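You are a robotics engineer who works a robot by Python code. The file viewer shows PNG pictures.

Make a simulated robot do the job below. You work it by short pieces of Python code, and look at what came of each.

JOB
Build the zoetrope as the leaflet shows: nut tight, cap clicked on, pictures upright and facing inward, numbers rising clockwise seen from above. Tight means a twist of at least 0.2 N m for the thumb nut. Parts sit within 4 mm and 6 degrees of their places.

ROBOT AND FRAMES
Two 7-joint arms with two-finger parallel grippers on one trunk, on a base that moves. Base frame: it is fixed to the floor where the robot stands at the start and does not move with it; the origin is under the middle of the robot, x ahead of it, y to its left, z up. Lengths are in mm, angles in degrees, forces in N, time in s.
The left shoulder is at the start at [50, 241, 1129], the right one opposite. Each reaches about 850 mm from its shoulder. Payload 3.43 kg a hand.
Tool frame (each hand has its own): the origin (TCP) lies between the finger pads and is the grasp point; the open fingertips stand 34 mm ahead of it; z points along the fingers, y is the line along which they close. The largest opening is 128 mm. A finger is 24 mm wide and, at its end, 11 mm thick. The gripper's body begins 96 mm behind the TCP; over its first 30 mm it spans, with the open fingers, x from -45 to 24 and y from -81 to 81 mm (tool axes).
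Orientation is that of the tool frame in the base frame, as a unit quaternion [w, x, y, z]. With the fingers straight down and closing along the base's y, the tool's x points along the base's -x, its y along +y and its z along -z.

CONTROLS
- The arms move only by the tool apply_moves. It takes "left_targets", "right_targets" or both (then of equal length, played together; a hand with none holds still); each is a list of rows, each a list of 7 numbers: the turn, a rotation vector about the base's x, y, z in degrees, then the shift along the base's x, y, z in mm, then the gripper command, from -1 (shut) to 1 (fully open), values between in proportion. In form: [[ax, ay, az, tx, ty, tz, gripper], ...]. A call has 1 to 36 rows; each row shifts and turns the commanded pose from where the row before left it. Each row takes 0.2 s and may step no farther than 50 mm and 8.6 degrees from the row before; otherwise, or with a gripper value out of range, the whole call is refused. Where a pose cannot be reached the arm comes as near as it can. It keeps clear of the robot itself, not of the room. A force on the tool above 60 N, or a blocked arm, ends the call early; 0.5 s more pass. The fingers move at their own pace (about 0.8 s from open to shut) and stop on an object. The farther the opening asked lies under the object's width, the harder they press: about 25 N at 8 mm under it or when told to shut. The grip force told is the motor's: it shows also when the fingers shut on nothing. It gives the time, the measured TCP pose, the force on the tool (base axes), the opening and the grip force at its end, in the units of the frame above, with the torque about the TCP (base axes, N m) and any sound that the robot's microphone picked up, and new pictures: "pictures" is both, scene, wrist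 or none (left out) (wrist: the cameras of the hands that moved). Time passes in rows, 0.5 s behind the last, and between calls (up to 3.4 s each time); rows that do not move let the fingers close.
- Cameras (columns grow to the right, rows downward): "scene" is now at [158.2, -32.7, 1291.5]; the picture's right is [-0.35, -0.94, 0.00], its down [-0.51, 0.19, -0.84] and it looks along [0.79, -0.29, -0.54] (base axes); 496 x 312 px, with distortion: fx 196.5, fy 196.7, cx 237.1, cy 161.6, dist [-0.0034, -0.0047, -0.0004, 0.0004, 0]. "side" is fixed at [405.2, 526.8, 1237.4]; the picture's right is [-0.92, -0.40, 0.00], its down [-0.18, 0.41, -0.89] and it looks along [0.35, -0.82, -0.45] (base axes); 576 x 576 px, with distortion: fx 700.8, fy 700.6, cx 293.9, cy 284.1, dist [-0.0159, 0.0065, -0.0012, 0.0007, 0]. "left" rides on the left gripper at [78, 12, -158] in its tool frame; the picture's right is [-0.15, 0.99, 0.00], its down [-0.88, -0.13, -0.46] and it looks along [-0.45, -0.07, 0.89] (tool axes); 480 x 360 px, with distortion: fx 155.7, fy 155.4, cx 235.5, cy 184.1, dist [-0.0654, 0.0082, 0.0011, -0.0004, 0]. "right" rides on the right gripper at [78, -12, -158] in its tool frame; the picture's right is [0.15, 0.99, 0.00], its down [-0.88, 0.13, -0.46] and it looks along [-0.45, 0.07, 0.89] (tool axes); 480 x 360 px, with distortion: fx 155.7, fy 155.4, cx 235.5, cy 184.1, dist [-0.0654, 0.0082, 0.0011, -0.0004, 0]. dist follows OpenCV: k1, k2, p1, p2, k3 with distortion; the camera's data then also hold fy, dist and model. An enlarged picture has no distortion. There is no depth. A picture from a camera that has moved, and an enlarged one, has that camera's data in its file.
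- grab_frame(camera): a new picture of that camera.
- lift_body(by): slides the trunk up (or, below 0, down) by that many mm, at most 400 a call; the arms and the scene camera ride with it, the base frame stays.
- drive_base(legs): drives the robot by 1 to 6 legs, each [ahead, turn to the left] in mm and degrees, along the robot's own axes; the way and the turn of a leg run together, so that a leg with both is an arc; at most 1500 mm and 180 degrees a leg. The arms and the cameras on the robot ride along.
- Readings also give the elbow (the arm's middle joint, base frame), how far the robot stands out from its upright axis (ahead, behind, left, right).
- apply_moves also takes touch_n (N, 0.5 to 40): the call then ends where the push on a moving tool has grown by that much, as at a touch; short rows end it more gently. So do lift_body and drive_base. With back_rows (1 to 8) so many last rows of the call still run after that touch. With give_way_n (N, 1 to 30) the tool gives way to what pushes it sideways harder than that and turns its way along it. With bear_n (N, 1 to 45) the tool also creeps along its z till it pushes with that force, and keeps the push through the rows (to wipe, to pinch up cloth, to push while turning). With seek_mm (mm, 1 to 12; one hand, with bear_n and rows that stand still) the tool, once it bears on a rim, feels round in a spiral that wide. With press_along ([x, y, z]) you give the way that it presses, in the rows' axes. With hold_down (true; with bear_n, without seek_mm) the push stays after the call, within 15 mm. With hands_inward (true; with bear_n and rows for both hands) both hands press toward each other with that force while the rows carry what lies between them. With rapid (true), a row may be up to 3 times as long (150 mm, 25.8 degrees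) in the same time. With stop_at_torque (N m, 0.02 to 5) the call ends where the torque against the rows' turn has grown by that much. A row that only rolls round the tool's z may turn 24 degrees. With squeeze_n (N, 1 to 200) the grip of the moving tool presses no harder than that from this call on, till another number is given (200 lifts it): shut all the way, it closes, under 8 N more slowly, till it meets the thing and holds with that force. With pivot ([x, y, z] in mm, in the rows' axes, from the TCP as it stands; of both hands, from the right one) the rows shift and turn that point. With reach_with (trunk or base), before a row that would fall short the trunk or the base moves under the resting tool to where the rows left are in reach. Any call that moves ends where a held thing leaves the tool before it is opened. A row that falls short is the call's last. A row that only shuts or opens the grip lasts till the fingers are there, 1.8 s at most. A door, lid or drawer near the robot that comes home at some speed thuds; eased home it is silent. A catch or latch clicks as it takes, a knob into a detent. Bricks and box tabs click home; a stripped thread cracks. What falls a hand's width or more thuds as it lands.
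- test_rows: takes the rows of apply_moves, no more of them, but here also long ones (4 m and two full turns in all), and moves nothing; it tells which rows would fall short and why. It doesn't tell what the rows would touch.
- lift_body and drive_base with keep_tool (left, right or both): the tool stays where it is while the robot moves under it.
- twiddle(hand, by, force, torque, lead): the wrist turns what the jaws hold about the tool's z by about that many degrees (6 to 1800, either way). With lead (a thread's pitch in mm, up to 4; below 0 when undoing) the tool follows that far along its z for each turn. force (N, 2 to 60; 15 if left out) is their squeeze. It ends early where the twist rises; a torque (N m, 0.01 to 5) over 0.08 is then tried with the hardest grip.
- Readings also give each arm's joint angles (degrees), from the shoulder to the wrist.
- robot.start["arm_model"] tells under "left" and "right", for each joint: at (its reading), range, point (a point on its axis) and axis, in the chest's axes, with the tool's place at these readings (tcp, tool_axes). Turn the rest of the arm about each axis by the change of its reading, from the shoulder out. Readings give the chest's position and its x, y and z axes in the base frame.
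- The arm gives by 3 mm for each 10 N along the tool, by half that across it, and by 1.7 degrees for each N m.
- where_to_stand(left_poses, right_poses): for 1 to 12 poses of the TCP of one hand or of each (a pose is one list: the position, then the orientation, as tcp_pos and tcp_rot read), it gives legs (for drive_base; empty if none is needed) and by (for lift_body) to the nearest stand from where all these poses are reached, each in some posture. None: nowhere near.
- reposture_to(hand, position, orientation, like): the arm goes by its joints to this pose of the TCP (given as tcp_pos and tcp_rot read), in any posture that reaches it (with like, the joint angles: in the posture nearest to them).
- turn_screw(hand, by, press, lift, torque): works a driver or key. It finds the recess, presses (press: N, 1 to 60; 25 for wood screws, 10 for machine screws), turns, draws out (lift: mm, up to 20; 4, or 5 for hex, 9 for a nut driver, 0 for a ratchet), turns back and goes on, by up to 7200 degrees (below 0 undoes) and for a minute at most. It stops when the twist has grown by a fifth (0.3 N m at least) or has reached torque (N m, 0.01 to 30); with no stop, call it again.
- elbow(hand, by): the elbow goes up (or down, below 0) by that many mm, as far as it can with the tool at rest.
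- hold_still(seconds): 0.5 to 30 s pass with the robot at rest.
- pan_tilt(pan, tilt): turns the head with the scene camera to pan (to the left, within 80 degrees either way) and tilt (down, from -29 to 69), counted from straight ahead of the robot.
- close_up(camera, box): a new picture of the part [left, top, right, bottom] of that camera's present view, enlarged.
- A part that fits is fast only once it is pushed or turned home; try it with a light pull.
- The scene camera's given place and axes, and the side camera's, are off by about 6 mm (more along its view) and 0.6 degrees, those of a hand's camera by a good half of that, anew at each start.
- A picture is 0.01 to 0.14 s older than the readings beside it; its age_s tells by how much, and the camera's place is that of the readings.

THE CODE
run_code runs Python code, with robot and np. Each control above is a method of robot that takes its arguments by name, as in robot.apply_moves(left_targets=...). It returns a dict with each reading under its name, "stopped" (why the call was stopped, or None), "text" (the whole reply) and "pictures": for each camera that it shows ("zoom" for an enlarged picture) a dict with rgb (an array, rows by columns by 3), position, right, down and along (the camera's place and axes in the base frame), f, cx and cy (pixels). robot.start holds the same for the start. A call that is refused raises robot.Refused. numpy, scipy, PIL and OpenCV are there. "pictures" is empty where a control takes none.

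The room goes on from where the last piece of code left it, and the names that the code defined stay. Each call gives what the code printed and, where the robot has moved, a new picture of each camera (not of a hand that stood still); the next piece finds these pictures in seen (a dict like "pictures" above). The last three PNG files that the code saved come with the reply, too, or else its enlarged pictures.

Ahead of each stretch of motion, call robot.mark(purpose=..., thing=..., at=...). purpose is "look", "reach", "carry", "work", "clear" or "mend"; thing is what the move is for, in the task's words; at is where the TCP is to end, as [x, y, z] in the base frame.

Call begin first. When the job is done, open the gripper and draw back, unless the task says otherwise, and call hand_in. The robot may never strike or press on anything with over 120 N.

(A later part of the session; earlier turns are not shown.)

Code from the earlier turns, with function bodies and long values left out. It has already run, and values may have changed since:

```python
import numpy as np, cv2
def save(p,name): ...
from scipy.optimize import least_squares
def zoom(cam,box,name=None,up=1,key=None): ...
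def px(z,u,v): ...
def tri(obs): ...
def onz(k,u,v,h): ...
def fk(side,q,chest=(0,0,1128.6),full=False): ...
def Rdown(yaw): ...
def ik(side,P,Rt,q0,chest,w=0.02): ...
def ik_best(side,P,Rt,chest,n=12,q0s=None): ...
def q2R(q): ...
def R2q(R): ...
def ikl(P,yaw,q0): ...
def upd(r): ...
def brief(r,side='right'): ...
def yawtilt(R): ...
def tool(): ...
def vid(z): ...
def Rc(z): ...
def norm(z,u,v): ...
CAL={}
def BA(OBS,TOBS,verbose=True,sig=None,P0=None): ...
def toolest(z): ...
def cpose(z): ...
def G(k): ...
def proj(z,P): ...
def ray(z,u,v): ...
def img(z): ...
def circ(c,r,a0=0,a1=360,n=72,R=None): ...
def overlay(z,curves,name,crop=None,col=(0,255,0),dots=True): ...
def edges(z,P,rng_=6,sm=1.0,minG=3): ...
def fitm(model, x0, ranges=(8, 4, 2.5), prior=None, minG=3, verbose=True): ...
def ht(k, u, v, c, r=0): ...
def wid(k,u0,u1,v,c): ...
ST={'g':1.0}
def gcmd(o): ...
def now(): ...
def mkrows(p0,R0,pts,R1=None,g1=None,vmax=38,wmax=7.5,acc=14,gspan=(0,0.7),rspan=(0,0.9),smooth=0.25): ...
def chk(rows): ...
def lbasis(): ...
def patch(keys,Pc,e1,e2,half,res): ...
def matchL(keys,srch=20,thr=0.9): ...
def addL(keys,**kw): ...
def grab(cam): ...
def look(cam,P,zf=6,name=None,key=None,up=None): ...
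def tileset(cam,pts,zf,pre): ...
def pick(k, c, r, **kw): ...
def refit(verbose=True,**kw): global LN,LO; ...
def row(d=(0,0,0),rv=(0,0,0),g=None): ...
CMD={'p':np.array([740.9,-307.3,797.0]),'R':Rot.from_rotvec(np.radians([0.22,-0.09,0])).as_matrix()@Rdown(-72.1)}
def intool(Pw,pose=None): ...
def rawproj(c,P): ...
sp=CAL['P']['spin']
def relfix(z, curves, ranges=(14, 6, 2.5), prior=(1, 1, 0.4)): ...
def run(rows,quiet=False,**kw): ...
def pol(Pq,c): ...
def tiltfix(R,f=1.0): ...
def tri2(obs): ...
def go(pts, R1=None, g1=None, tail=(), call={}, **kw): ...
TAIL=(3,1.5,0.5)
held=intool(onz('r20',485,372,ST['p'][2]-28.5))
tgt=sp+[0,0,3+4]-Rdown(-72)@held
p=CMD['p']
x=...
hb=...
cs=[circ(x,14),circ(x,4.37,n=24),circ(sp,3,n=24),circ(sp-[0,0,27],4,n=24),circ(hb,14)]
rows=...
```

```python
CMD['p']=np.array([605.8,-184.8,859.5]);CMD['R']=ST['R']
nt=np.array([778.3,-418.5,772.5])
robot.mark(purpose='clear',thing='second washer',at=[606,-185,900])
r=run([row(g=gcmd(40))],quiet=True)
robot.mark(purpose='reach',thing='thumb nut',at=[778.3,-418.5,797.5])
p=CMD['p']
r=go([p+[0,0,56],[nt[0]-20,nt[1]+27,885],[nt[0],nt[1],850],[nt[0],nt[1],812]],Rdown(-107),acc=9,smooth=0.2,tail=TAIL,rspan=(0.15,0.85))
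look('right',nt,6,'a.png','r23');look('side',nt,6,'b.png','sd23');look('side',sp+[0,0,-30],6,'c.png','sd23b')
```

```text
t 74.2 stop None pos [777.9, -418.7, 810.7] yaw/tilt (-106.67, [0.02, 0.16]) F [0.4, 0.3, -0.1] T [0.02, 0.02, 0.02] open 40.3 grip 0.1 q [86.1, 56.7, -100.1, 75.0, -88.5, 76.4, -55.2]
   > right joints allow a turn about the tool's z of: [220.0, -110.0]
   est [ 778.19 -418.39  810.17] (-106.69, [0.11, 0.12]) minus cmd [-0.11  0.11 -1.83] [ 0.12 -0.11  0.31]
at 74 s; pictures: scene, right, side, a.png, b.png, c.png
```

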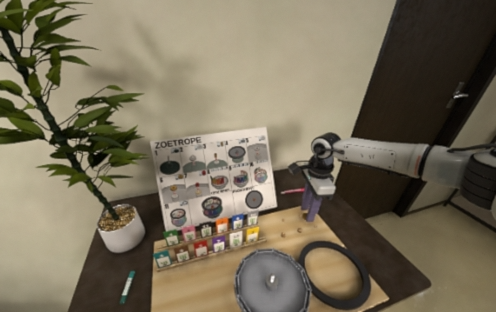

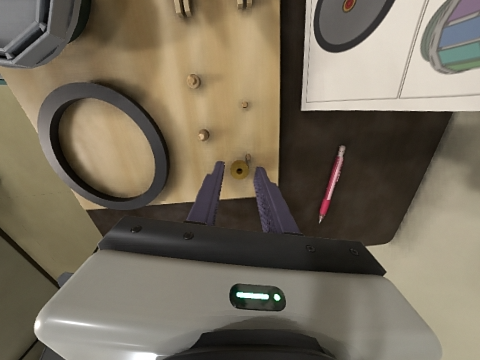

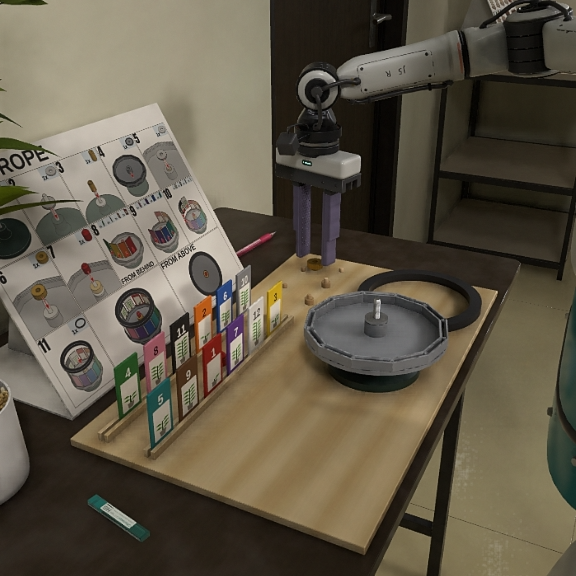

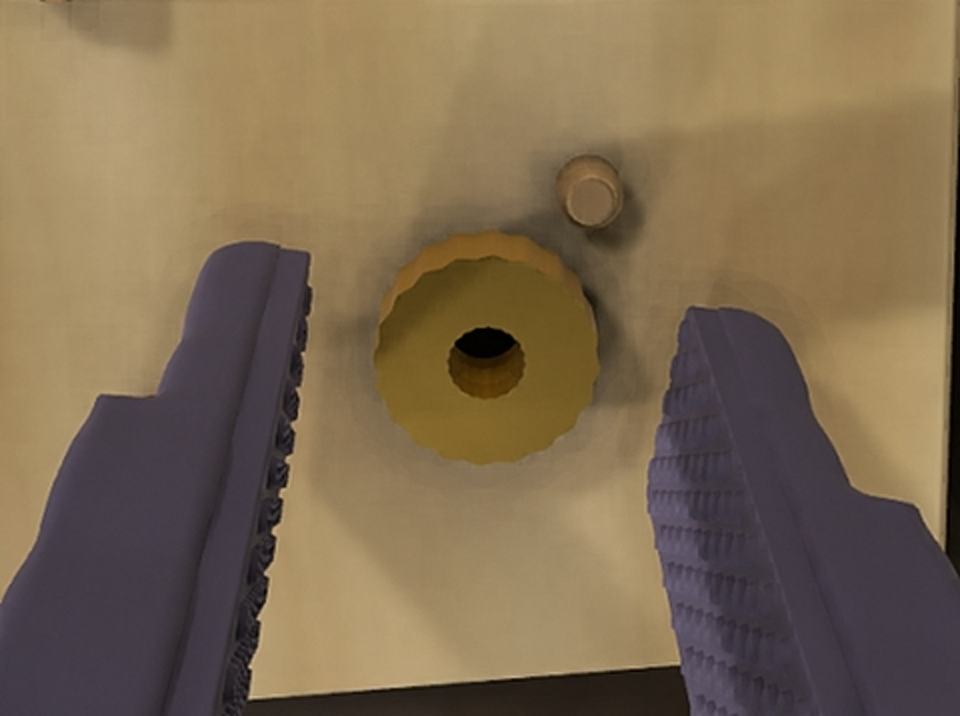

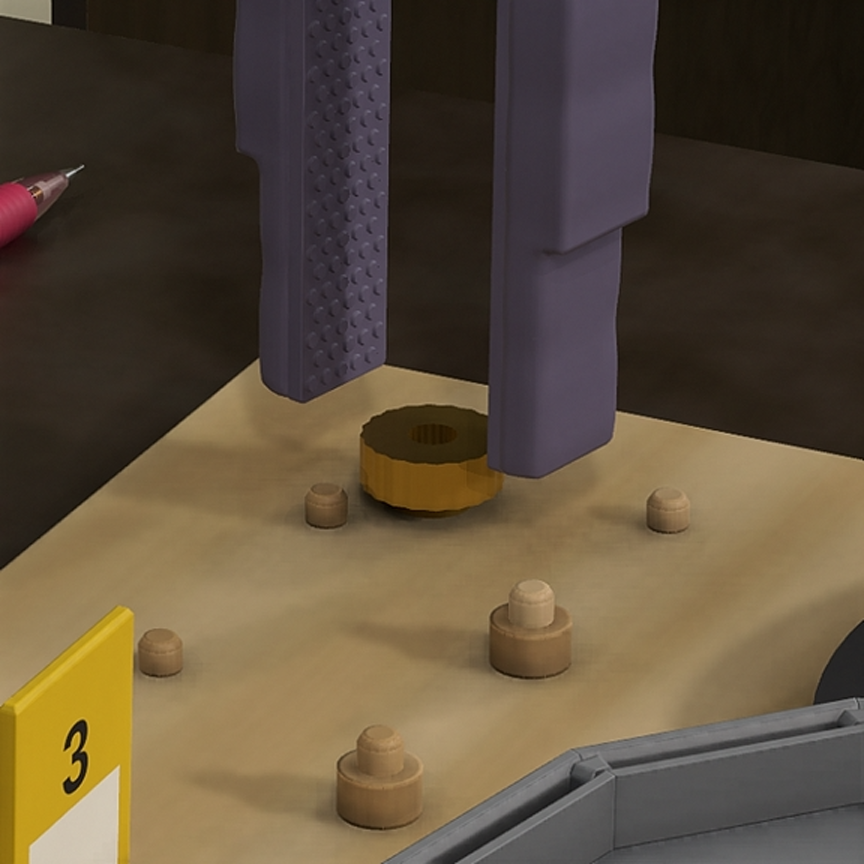

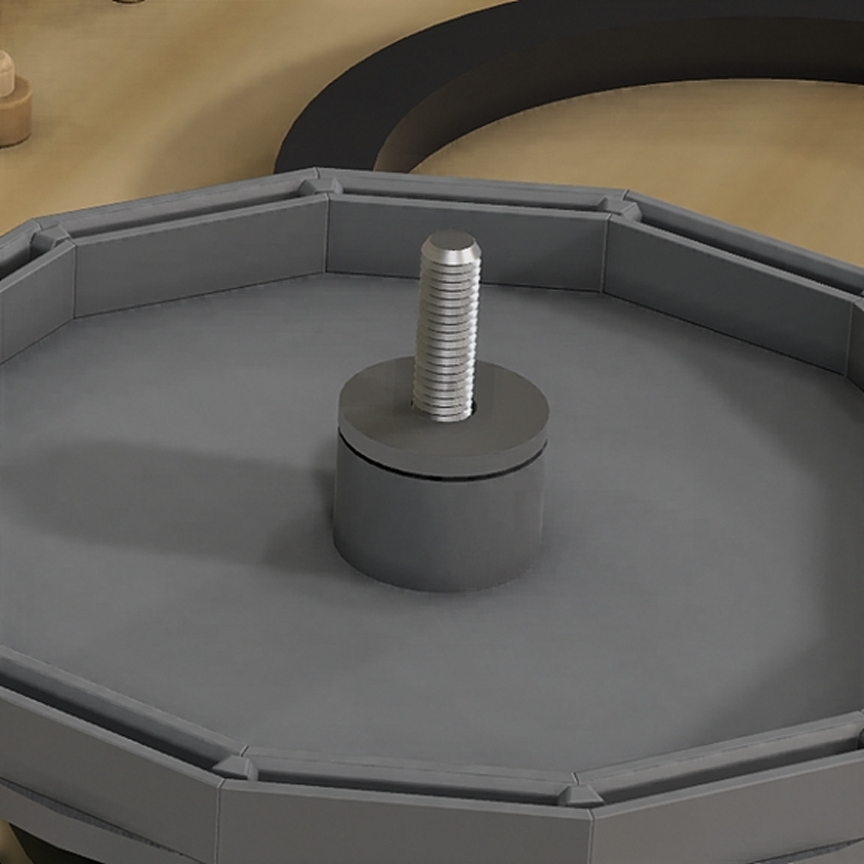

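```python
def stopfix(zr,zs,fing=(),pts=(),curves=(),prior=0.7):
    # tool position from finger corners in the side picture and known points in the hand picture
    zr=G(zr);CAL['T'].pop(zr['t'],None);p,R=toolest(zr);o=zr['open']/2+0.87
    E=[edges(zr,c,8) for c in curves]
    def f(x):
        r=[x/prior]
        for u,v,sx,sy in fing: r.append((proj(zs,p+x+R@[sx*11.47,sy*o,33.95])-[u,v])/1.5)
        for Pw,u,v in pts: r.append((proj(zr,Pw-x)-[u,v])/1.5)
        for c,e in zip(curves,E): r.append(((proj(zr,c-x)-e[0])*e[1]).sum(1)[e[2]]/4)
        return np.concatenate(r)
    s=least_squares(f,np.zeros(3),loss='soft_l1');CAL['T'][zr['t']]=(p+s.x,R);ST['p'],ST['R']=p+s.x,R
    print('stopfix',s.x.round(2),'res',s.fun[3:3+2*len(fing)+2*len(pts)].round(1),'pose',ST['p'].round(2),'minus cmd',(ST['p']-CMD['p']).round(2))
stopfix('r23','sd23',[(302,402,1,1),(385,364,-1,1),(489,469,1,-1)],[(CAL['P']['p2'],592,201),(CAL['P']['nut'],486,362)])
x=tri2([('r23',486,362),('sd23',433,433)]);print(x,intool(x),ht('sd23',432,512,x,13))
d=x-ST['p'];dz=(x[2]+25)-ST['p'][2];print(d,dz)
rows=[row([d[0]*0.7,d[1]*0.7,-4]),row([d[0]*0.3,d[1]*0.3,dz+8]),row([0,0,-3]),row([0,0,-1]),row(g=-1)]
r=run(rows)
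look('right',nt,6,'a.png','r24');look('side',nt,6,'b.png','sd24')
```

```text
stopfix [-0.32 -0.02  0.5 ] res [ 0.6  1.  -0.4  0.2 -0.1 -0.7 -0.6 -0.1  0.3  0.1] pose [ 777.87 -418.4   810.67] minus cmd [-0.43  0.1  -1.33]
[ 778.32942099 -418.17079664  773.24877003] [ 0.25674092  0.325391   37.42024414] 763.9
[  0.45546202   0.23333474 -37.41904028] -12.419040284520179
t 75.7 stop None pos [779.4, -418.8, 798.3] yaw/tilt (-106.67, [0.02, 0.16]) F [-0.3, 0.3, 0.1] T [-0.03, 0.0, -0.02] open 24.8 grip 25.2 q [84.7, 56.1, -100.3, 74.1, -88.8, 75.0, -55.4]
   > right joints allow a turn about the tool's z of: [220.0, -110.0]
   est [ 778.62 -419.14  797.33] (-106.71, [0.11, 0.1]) minus cmd [-0.14 -0.87 -2.25] [ 0.09 -0.11  0.29]
at 76 s; pictures: scene, right, side, a.png, b.png
```

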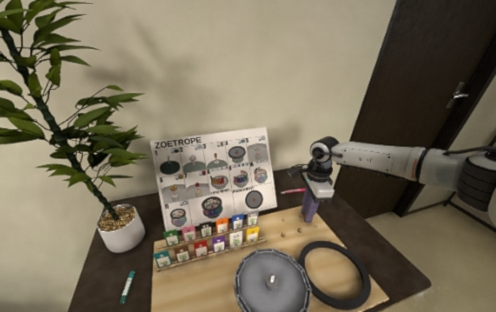

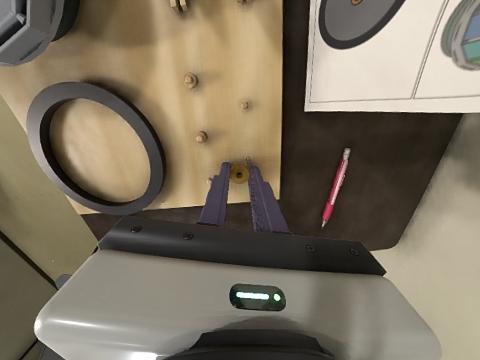

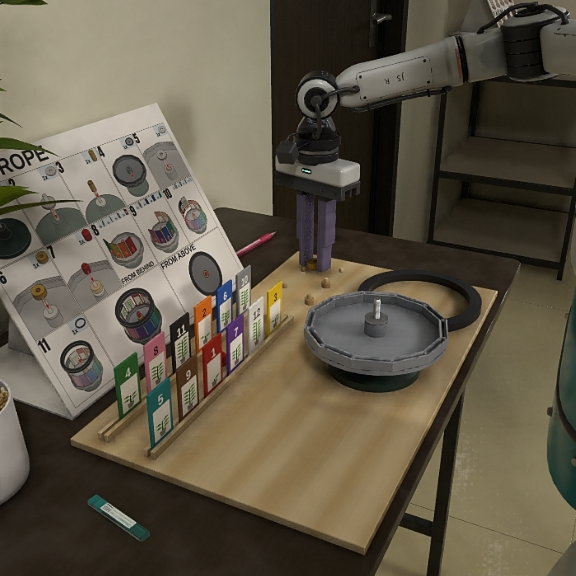

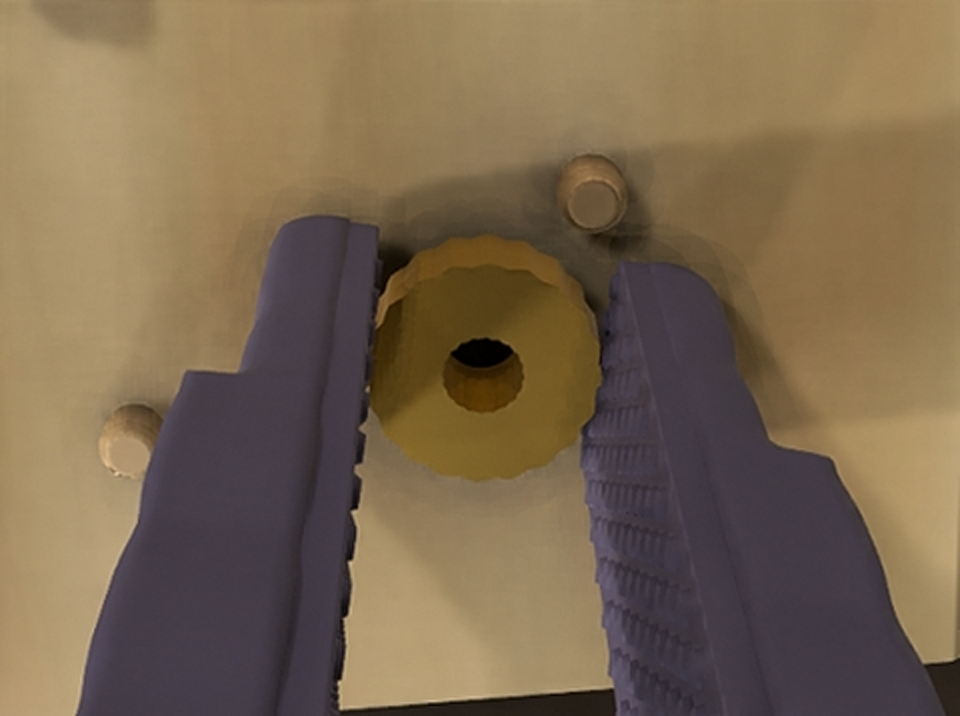

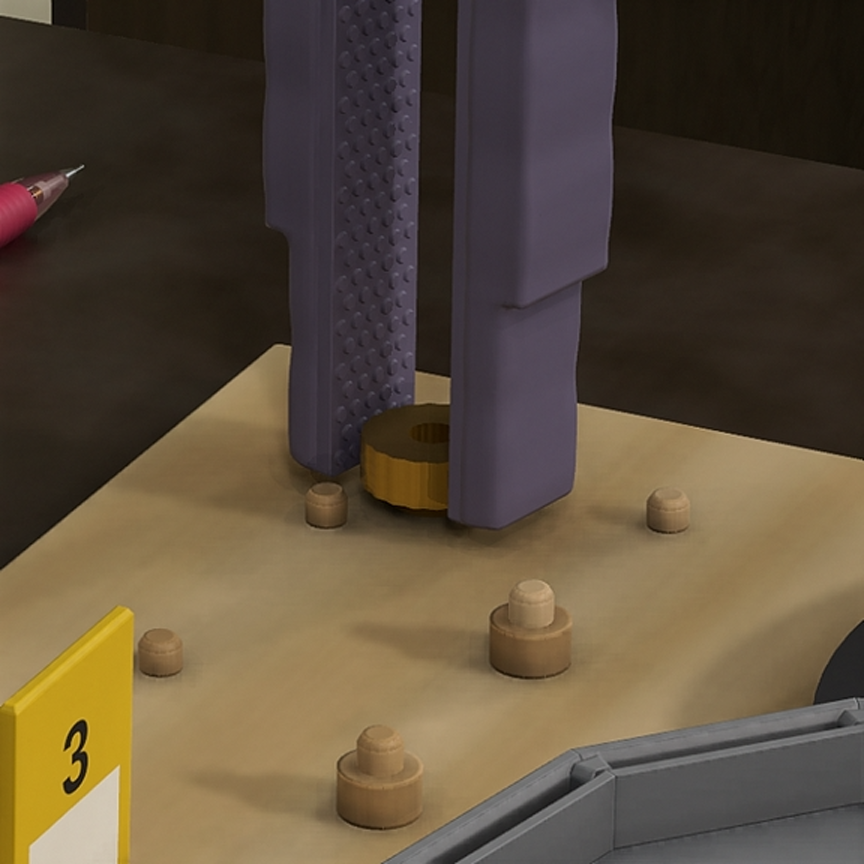

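```python
stopfix('r24','sd24',[(333,477,1,1),(449,519,1,-1)],[(CAL['P']['p2'],594,204),(CAL['P']['p3'],128,452)])
x=tri2([('r24',483.5,375),('sd24',434,433)]);held=intool(x);print(x,held)
CMD['p']=ST['p'].copy();CMD['R']=ST['R']
held[1]=0
tgt=sp+[0,0,10+4]-Rdown(-72)@held
robot.mark(purpose='carry',thing='thumb nut, onto the spindle',at=[float(tgt[0]),float(tgt[1]),887])
p=CMD['p']
r=go([p+[0,0,65],[tgt[0]+35,tgt[1]-47,912],[tgt[0],tgt[1],910],tgt],Rdown(-72),acc=8,tail=TAIL,rspan=(0.15,0.85))
look('right',sp,6,'a.png','r25');look('side',sp+[0,0,0],6,'b.png','sd25')
```

```text
stopfix [-0.06  0.89  0.99] res [-0.5  0.8 -0.1  0.4 -0.8 -1.3  1.3  0.1] pose [ 778.55 -418.25  798.32] minus cmd [-0.2   0.02 -1.26]
[ 778.40565768 -418.66479564  773.01130972] [-0.49566823 -0.05771724 25.30757531]
t 79.5 stop None pos [604.6, -184.9, 894.0] yaw/tilt (-72.18, [0.0, 0.0]) F [-0.2, 0.1, 0.6] T [-0.02, 0.0, 0.0] open 24.8 grip 25.7 q [94.3, 51.2, -95.8, 128.3, -89.5, 86.4, -31.1]
   > right joints allow a turn about the tool's z of: [200.0, -140.0]
   est [ 604.59 -184.76  894.21] (-72.17, [0.12, 0.04]) minus cmd [-1.08 -0.63  1.8 ] [ 0.04 -0.12 -0.17]
at 80 s; pictures: scene, right, side, a.png, b.png
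```

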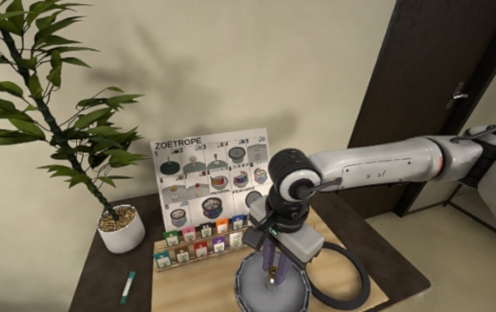

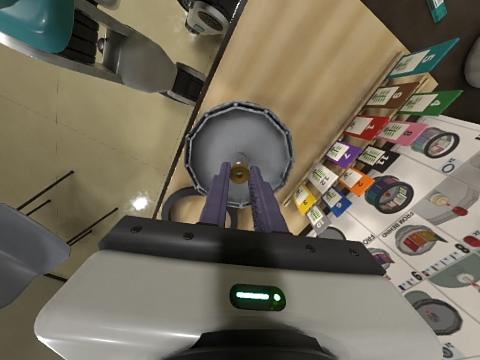

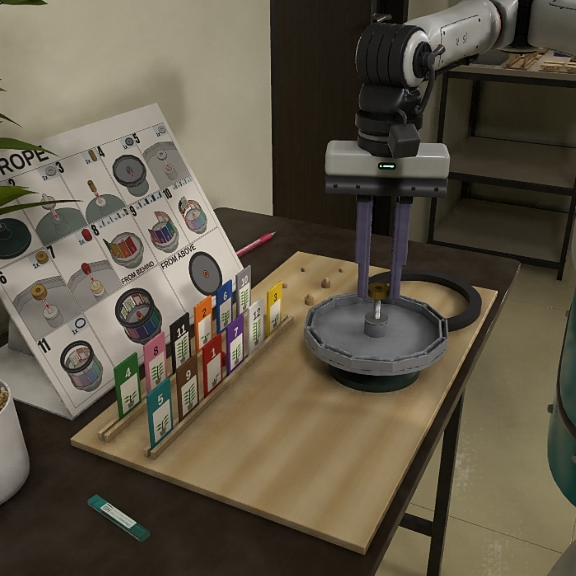

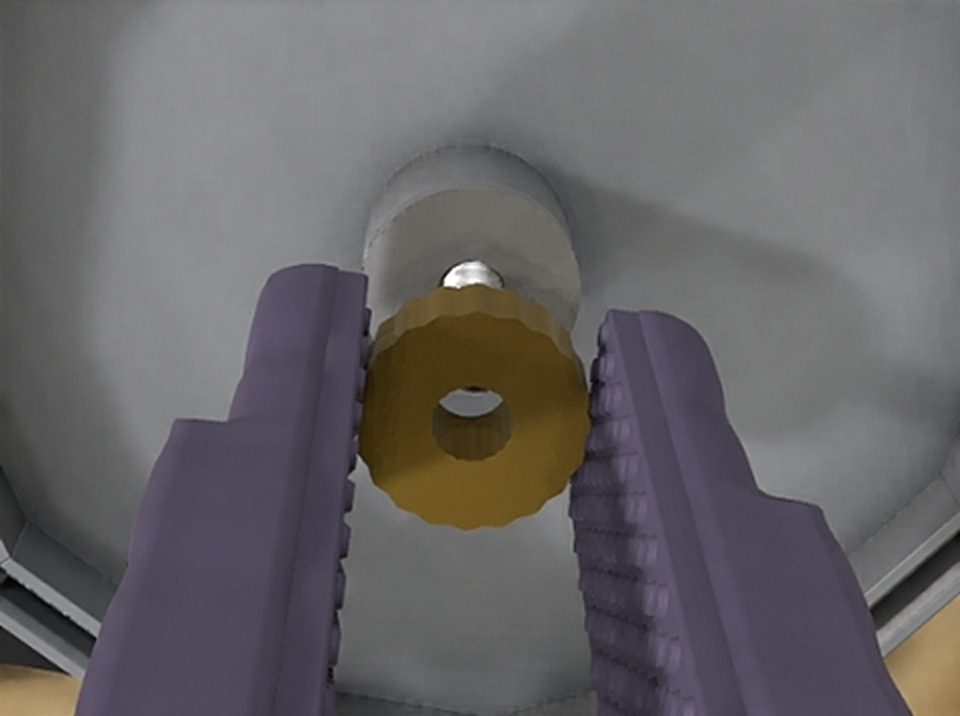

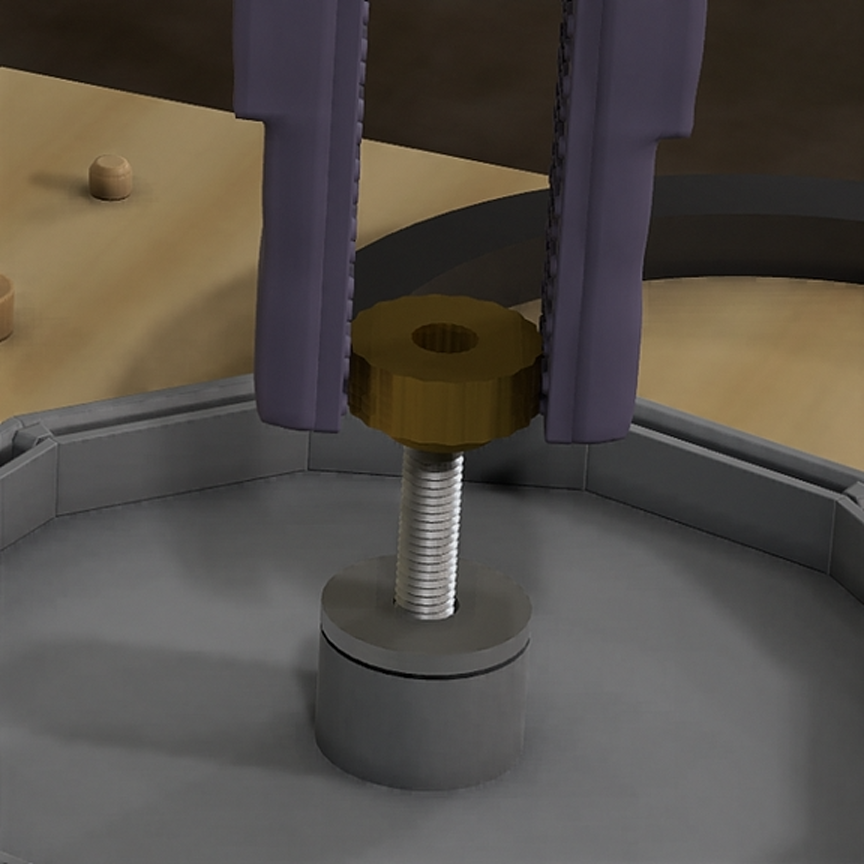

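```python
vd=np.array([0.272,-0.962,0]);vr=np.array([-0.962,-0.272,0])
x=fitm(lambda x:[('sd23b',circ(sp*[1,1,0]+vr*x[0]+[0,0,x[1]],14))],[0,828],ranges=(6,3,2));W2=sp*[1,1,0]+vr*x[0]+[0,0,x[1]]
stopfix('r25','sd25',[(339,432,1,1),(547,443,1,-1)],curves=[circ(W2,14,45,175),circ(sp,3,265,320,20)])
x=fitm(lambda x:[(k,circ(x[:3],x[3])) for k in['r25','sd25']],np.r_[tri2([('r25',471.5,424),('sd25',444,338)]),4.3],ranges=(4,2),minG=1.5)[:3]
print(intool(x),sp-x)
cs=[circ(x,13),circ(x,4.3,n=24),circ(x-[0,0,10],13),circ(sp,3,n=24),circ(W2,14)]
overlay('r25',cs,'a.png',(sp,220));overlay('sd25',cs,'b.png',(sp-[0,0,10],250))
```

```text
fit [  0.2 828.1] n [62] med 0.26
stopfix [ 0.45 -0.29 -1.44] res [ 1.   0.1 -0.3 -0.4] pose [ 605.04 -185.05  892.77] minus cmd [-0.62 -0.92  0.36]
fit [ 605.39 -185.63  867.18    4.4 ] n [69, 72] med 0.39
[-0.65627459  0.09728845 25.5899777 ] [  0.42690091   1.02711965 -14.08028919]
at 80 s; pictures: a.png, b.png
```

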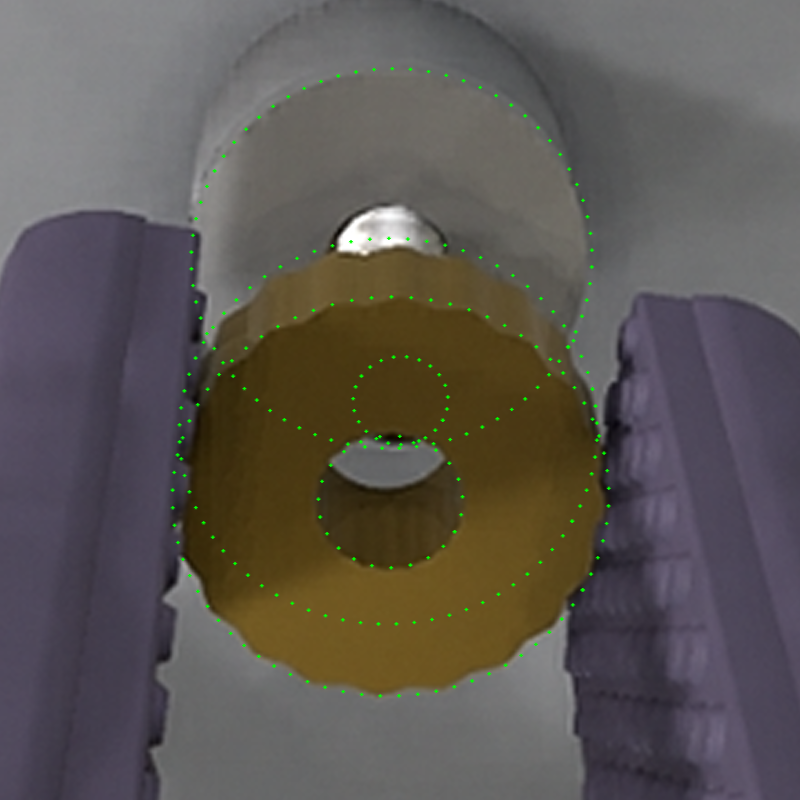

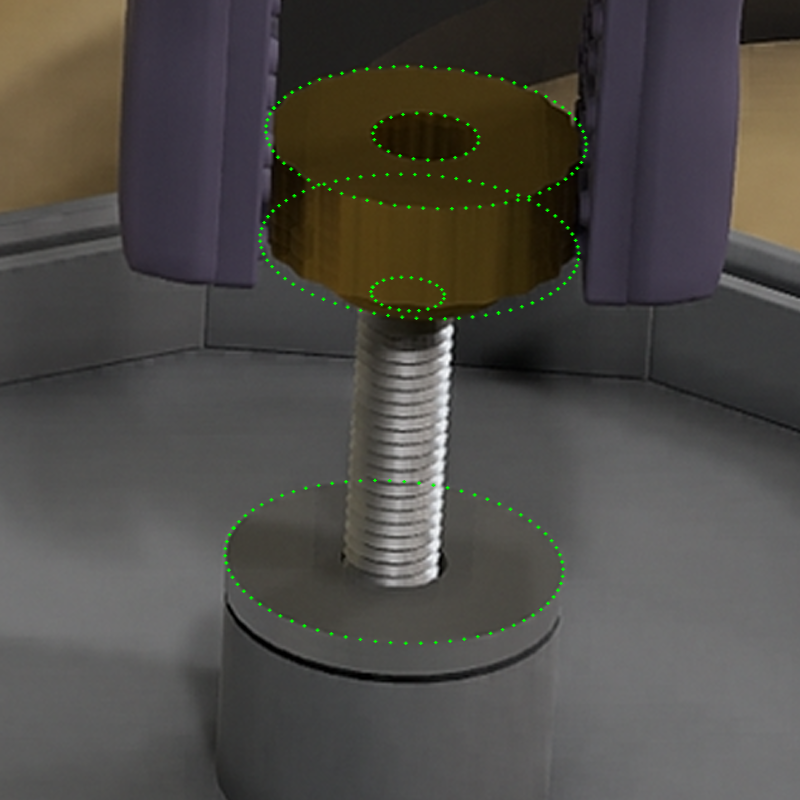

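```python
rows=[row([0.45,0.9,0]),row([0,0,-1]),row([0,0,-1]),row([0,0,-1.5]),row([0,0,-1.5]),row([0,0,-2]),row([0,0,-2]),row([0,0,-2])]
r=run(rows,touch_n=3)
look('right',sp,6,'a.png','r26');look('side',sp+[0,0,0],6,'b.png','sd26')
```

```text
t 81.6 stop None pos [605.5, -183.4, 881.4] yaw/tilt (-72.18, [0.03, -0.16]) F [0.4, 0.5, -0.2] T [0.02, 0.01, 0.01] open 24.8 grip 25.2 q [92.8, 50.8, -96.7, 128.0, -91.4, 85.4, -30.8]
   > right joints allow a turn about the tool's z of: [200.0, -140.0]
   est [ 605.63 -184.27  880.75] (-72.21, [0.07, 0.01]) minus cmd [-0.49 -1.04 -0.66] [ 0.01 -0.07 -0.21]
at 82 s; pictures: scene, right, side, a.png, b.png
```

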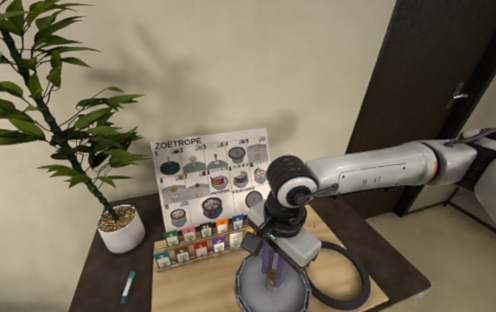

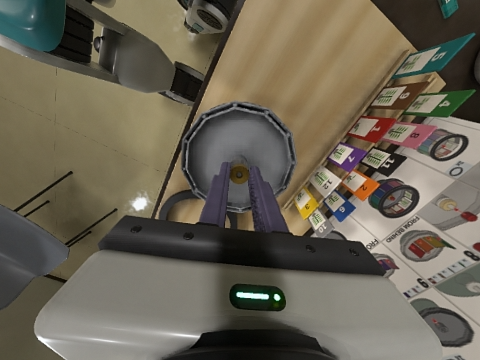

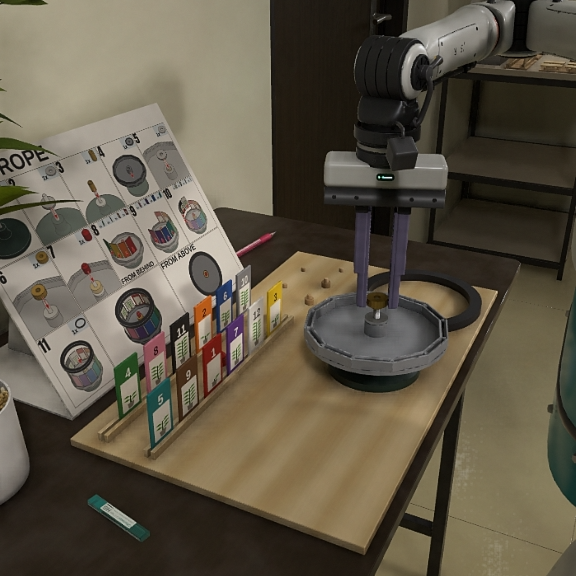

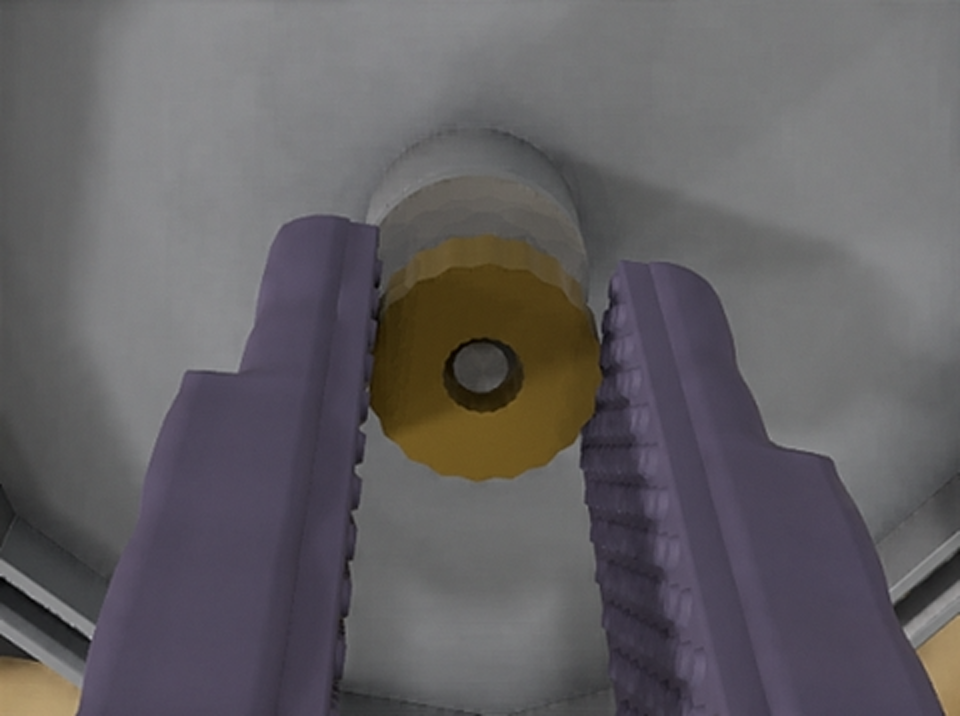

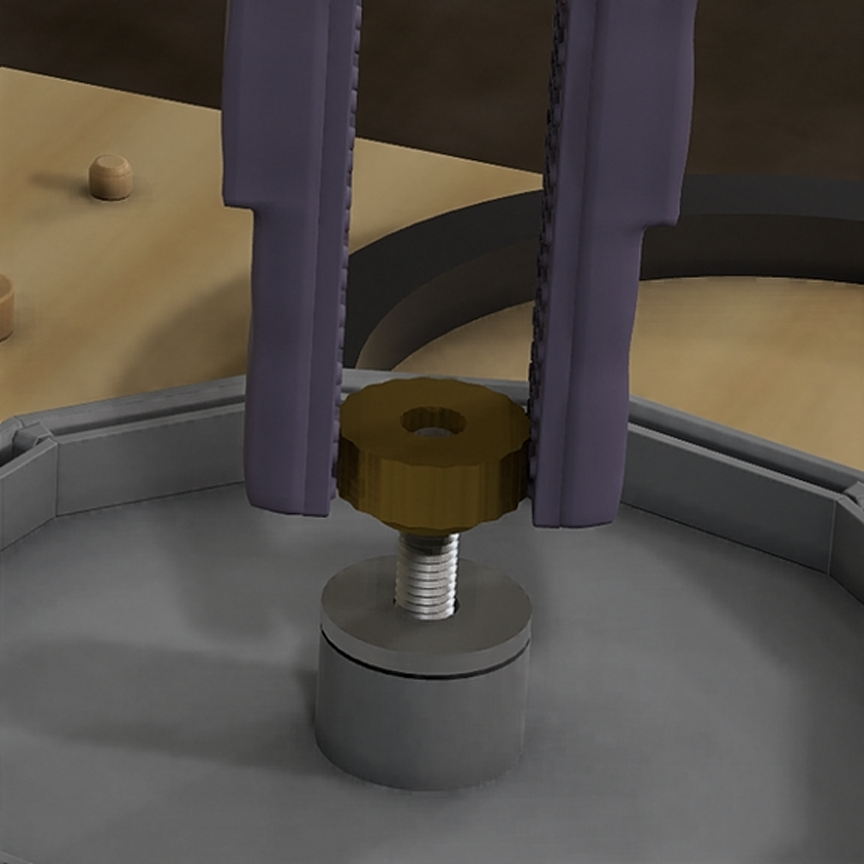

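```python
rows=[row([-0.15,0,-2])]+[row([0,0,-2])]*6
r=run(rows,touch_n=3)
look('right',sp,6,'a.png','r27');look('side',sp+[0,0,0],6,'b.png','sd27')
```

```text
t 83.4 stop stopped in row 7 (right hand): the force on the tool changed by as much as was asked; the commanded pose now lies on the row's line, as far along as the tool got pos [606.4, -183.4, 871.4] yaw/tilt (-72.18, [0.03, -0.16]) F [0.0, -0.6, 0.0] T [0.03, -0.03, 0.02] open 24.8 grip 24.8 q [91.6, 50.8, -97.4, 127.9, -93.0, 84.6, -30.8]
   > right joints allow a turn about the tool's z of: [200.0, -140.0]
   > stopped in row 7 (right hand): the force on the tool changed by as much as was asked; the commanded pose now lies on the row's line, as far along as the tool got
   est [ 604.83 -183.81  872.12] (-72.23, [0.03, -0.06]) minus cmd [-1.14 -0.58 -0.  ] [-0.06 -0.03 -0.23]
at 83 s; pictures: scene, right, side, a.png, b.png
```

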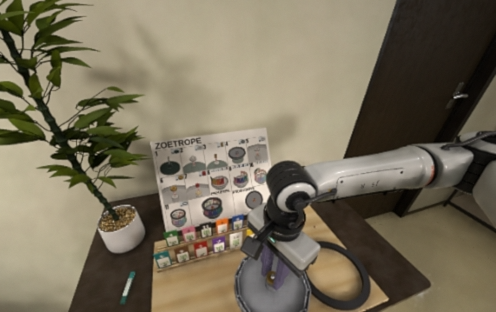

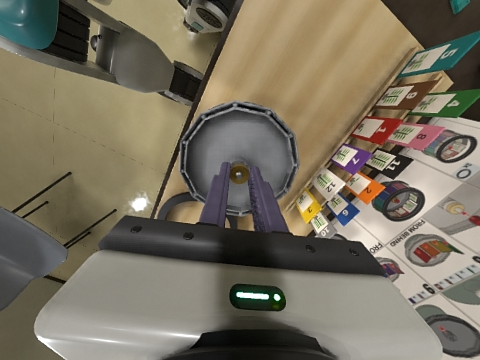

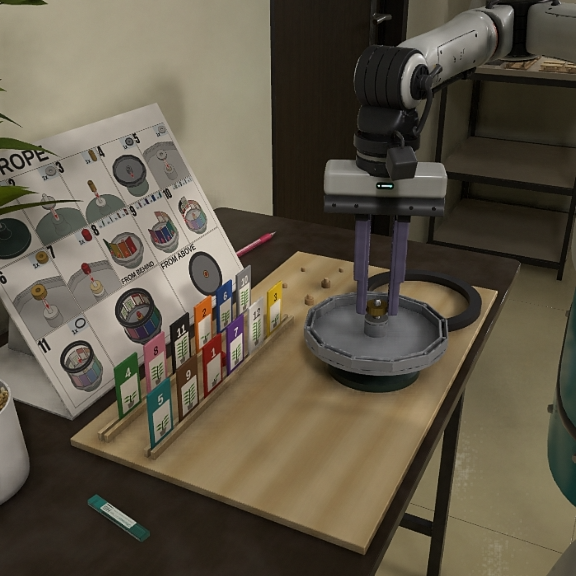

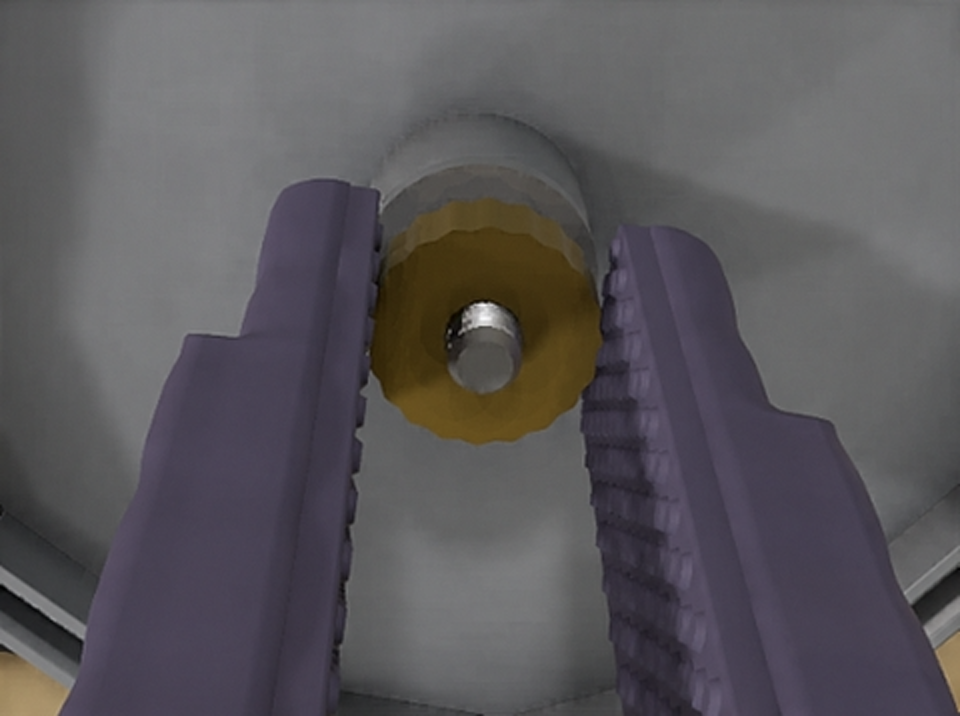

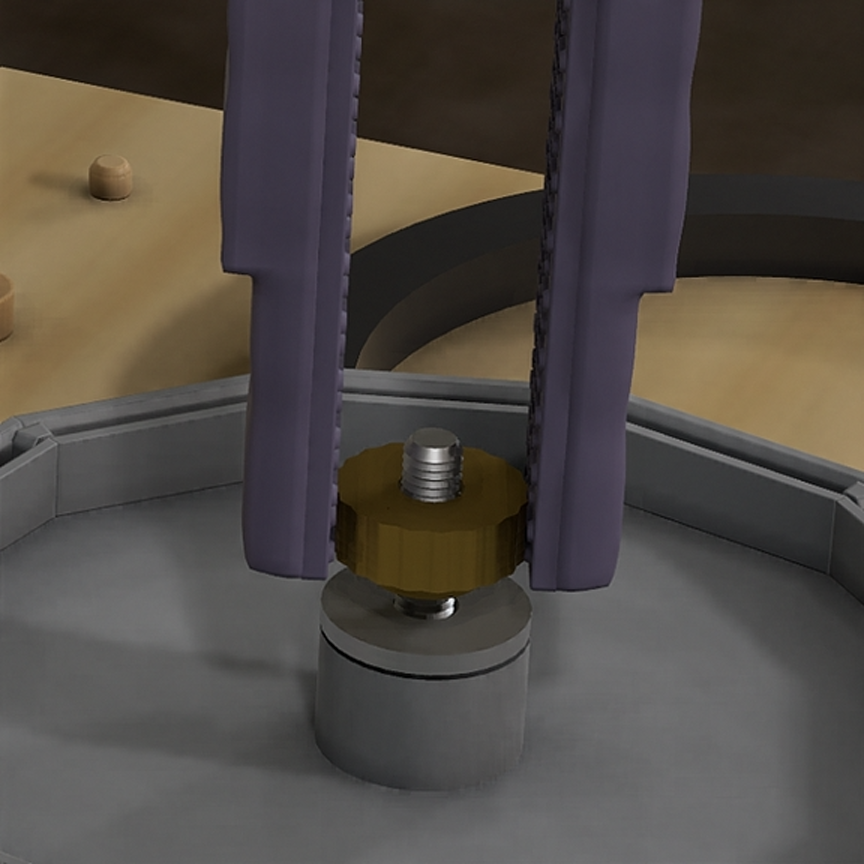

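```python
robot.mark(purpose='work',thing='thumb nut: screw it down',at=[605.8,-184.6,868])
r=upd(robot.twiddle(hand='right',by=1300,force=15,lead=1.25));brief(r)
ST['p'],ST['R']=now();print(ST['p'],yawtilt(ST['R']))
look('right',sp,6,'a.png','r28');look('side',sp+[0,0,0],6,'b.png','sd28');look('side',sp+[0,0,-40],3,'c.png','sd28w')
```

```text
t 150.8 stop None pos [606.0, -183.1, 867.2] yaw/tilt (107.57, [-0.32, -0.05]) F [-0.1, 1.0, -0.5] T [-0.02, 0.01, 0.02] open 39.3 grip 0.0 q [52.8, 44.1, -54.6, 127.4, -106.6, 111.1, 144.3]
   > fingers rolled: 1260.0
   > strokes: 8
[ 605.45737468 -183.16699058  867.15724568] (107.59, [-0.28, -0.02])
at 151 s; pictures: scene, right, side, a.png, b.png, c.png
```

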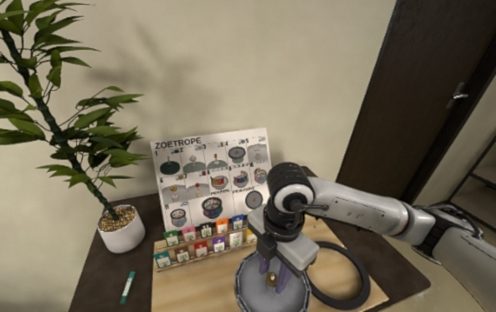

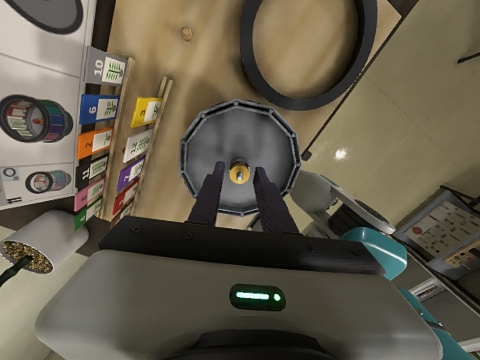

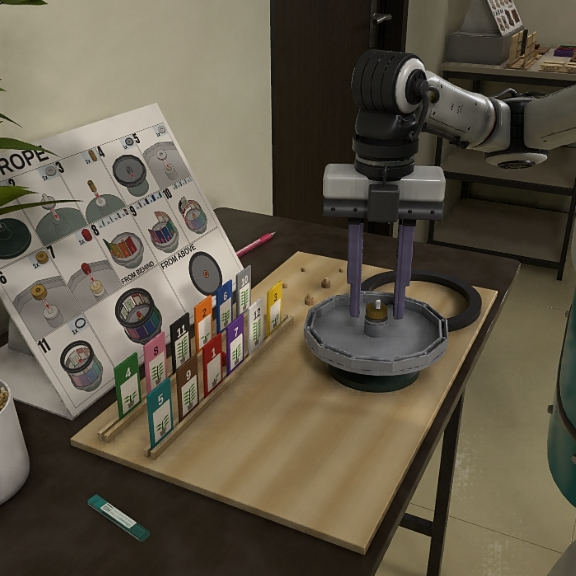

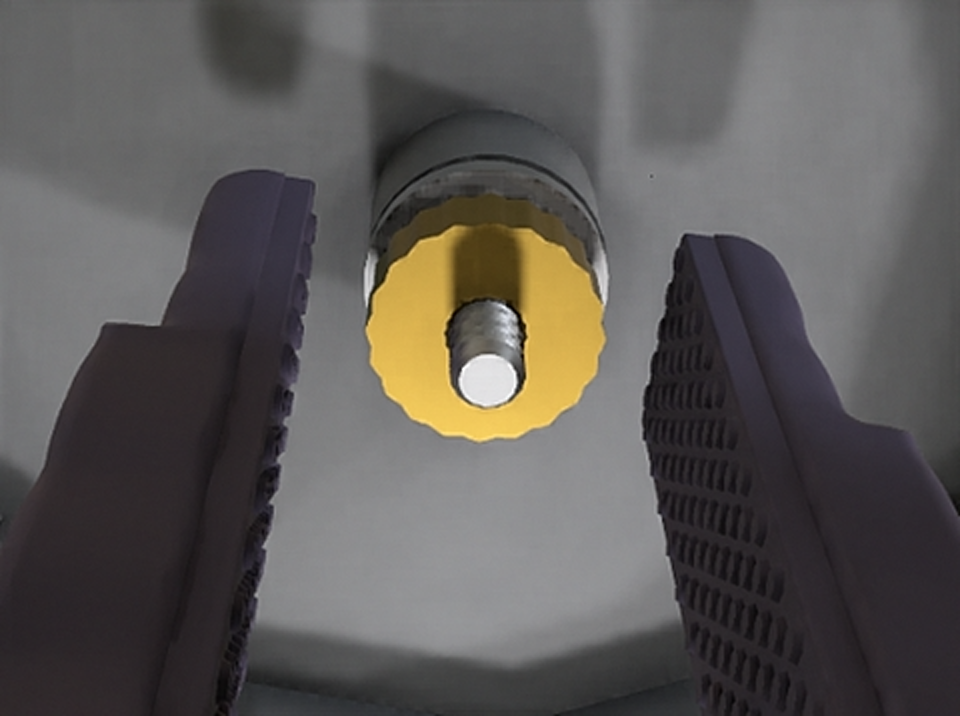

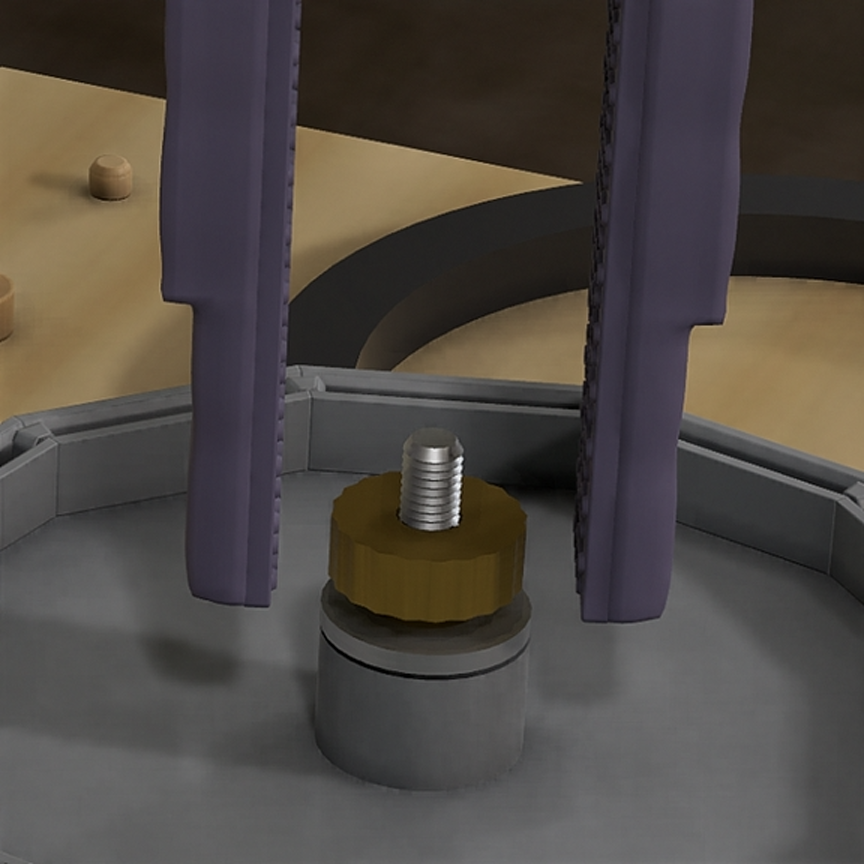

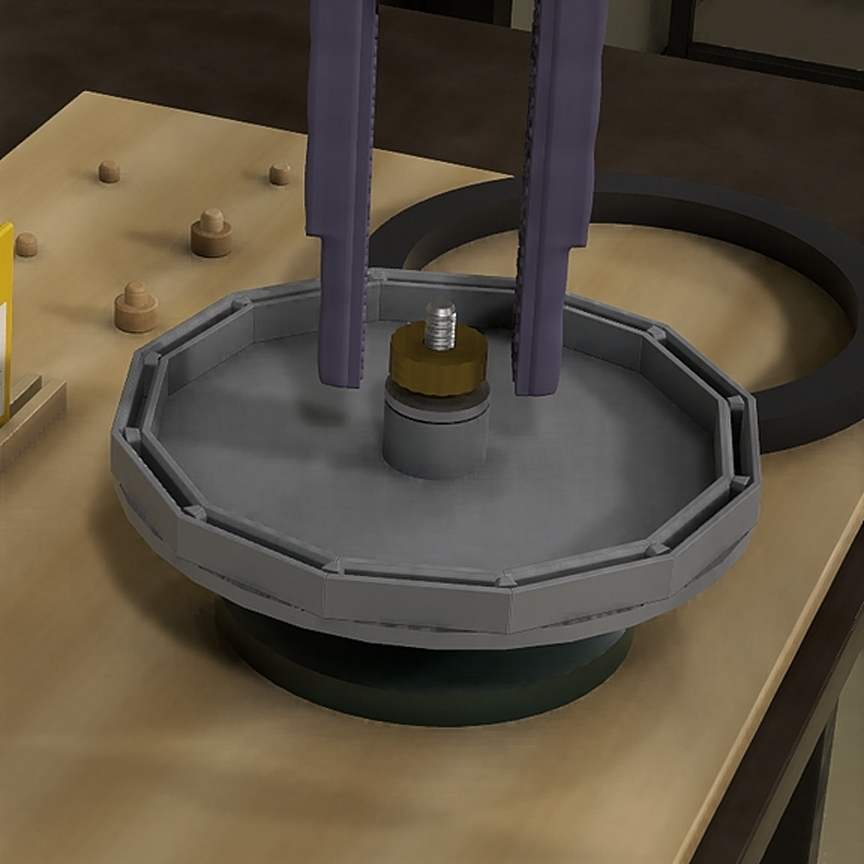

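```python
print(r['text'])
for k,z0 in[('sd27',846),('sd28',842)]:
    x=fitm(lambda x:[(k,circ(sp*[1,1,0]+vr*x[0]+[0,0,x[1]],12.85,200,370)),(k,circ(sp*[1,1,0]+vr*x[0]+[0,0,x[1]-9],12.85,40,170))],[0,z0],ranges=(8,4,3),minG=1.5)
print(proj('sd28',sp))
stopfix('r28','sd28',[(270,607,-1,-1),(583,622,-1,1)],[(sp,487,380)])
print(intool(sp*[1,1,0]+[0,0,x[1]]))
overlay('sd28',[circ(sp*[1,1,0]+[0,0,x[1]],13),circ(sp*[1,1,0]+[0,0,x[1]-9],13),circ(W2,7,n=30)],'a.png',(sp-[0,0,15],150))
```

```text
time: 150.8
left_tcp_pos: [411.3, 369.3, 539.2]
left_tcp_rot: [0.0, -0.499, 0.867, 0.001]
left_wrist_force: [0.2, 0.2, -0.8]
left_mean force: [0.05, -0.05, 0.15]
left_wrist_torque: [-0.02, 0.0, 0.02]
left_opening: 128.0
left_grip_force: 0.0
left_joint angles: [-41.2, 37.9, -4.3, 107.5, -152.0, 61.3, -104.1]
left_elbow: [162.1, 429.6, 934.6]
right_tcp_pos: [606.0, -183.1, 867.2]
right_tcp_rot: [0.002, 0.807, -0.591, -0.002]
right_wrist_force: [-0.1, 1.0, -0.5]
right_mean force: [-0.19, -0.28, 0.0]
right_wrist_torque: [-0.02, 0.01, 0.02]
right_opening: 39.3
right_grip_force: 0.0
right_joint angles: [52.8, 44.1, -54.6, 127.4, -106.6, 111.1, 144.3]
right_elbow: [502.0, -446.5, 999.5]
trunk travel left (down, up): [-306.0, 95.0]
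robot x, y, heading: [259.8, -1.0, -0.3]
stands out: [418.0, 280.0, 499.0, 516.0]
chest position: [259.3, 0.4, 1133.9]
chest axes: [[1.0, -0.0031, 0.0], [0.0031, 1.0, 0.0], [0.0, 0.0, 1.0]]
head pan, tilt: [-20.4, 32.8]
fingers rolled: 1260.0
strokes: 8
fit [ -0.08 845.77] n [62, 72] med 0.53
fit [ -0.11 841.42] n [69, 72] med 0.49
[434.29624961 436.24921747]
stopfix [ 0.43 -1.21 -0.43] res [-0.4 -0.   0.6 -0.   0.1 -0.2] pose [ 605.89 -184.38  866.72] minus cmd [-0.08 -1.15 -5.4 ]
[ 0.21882115  0.01672316 25.30014302]
at 151 s; pictures: a.png
```

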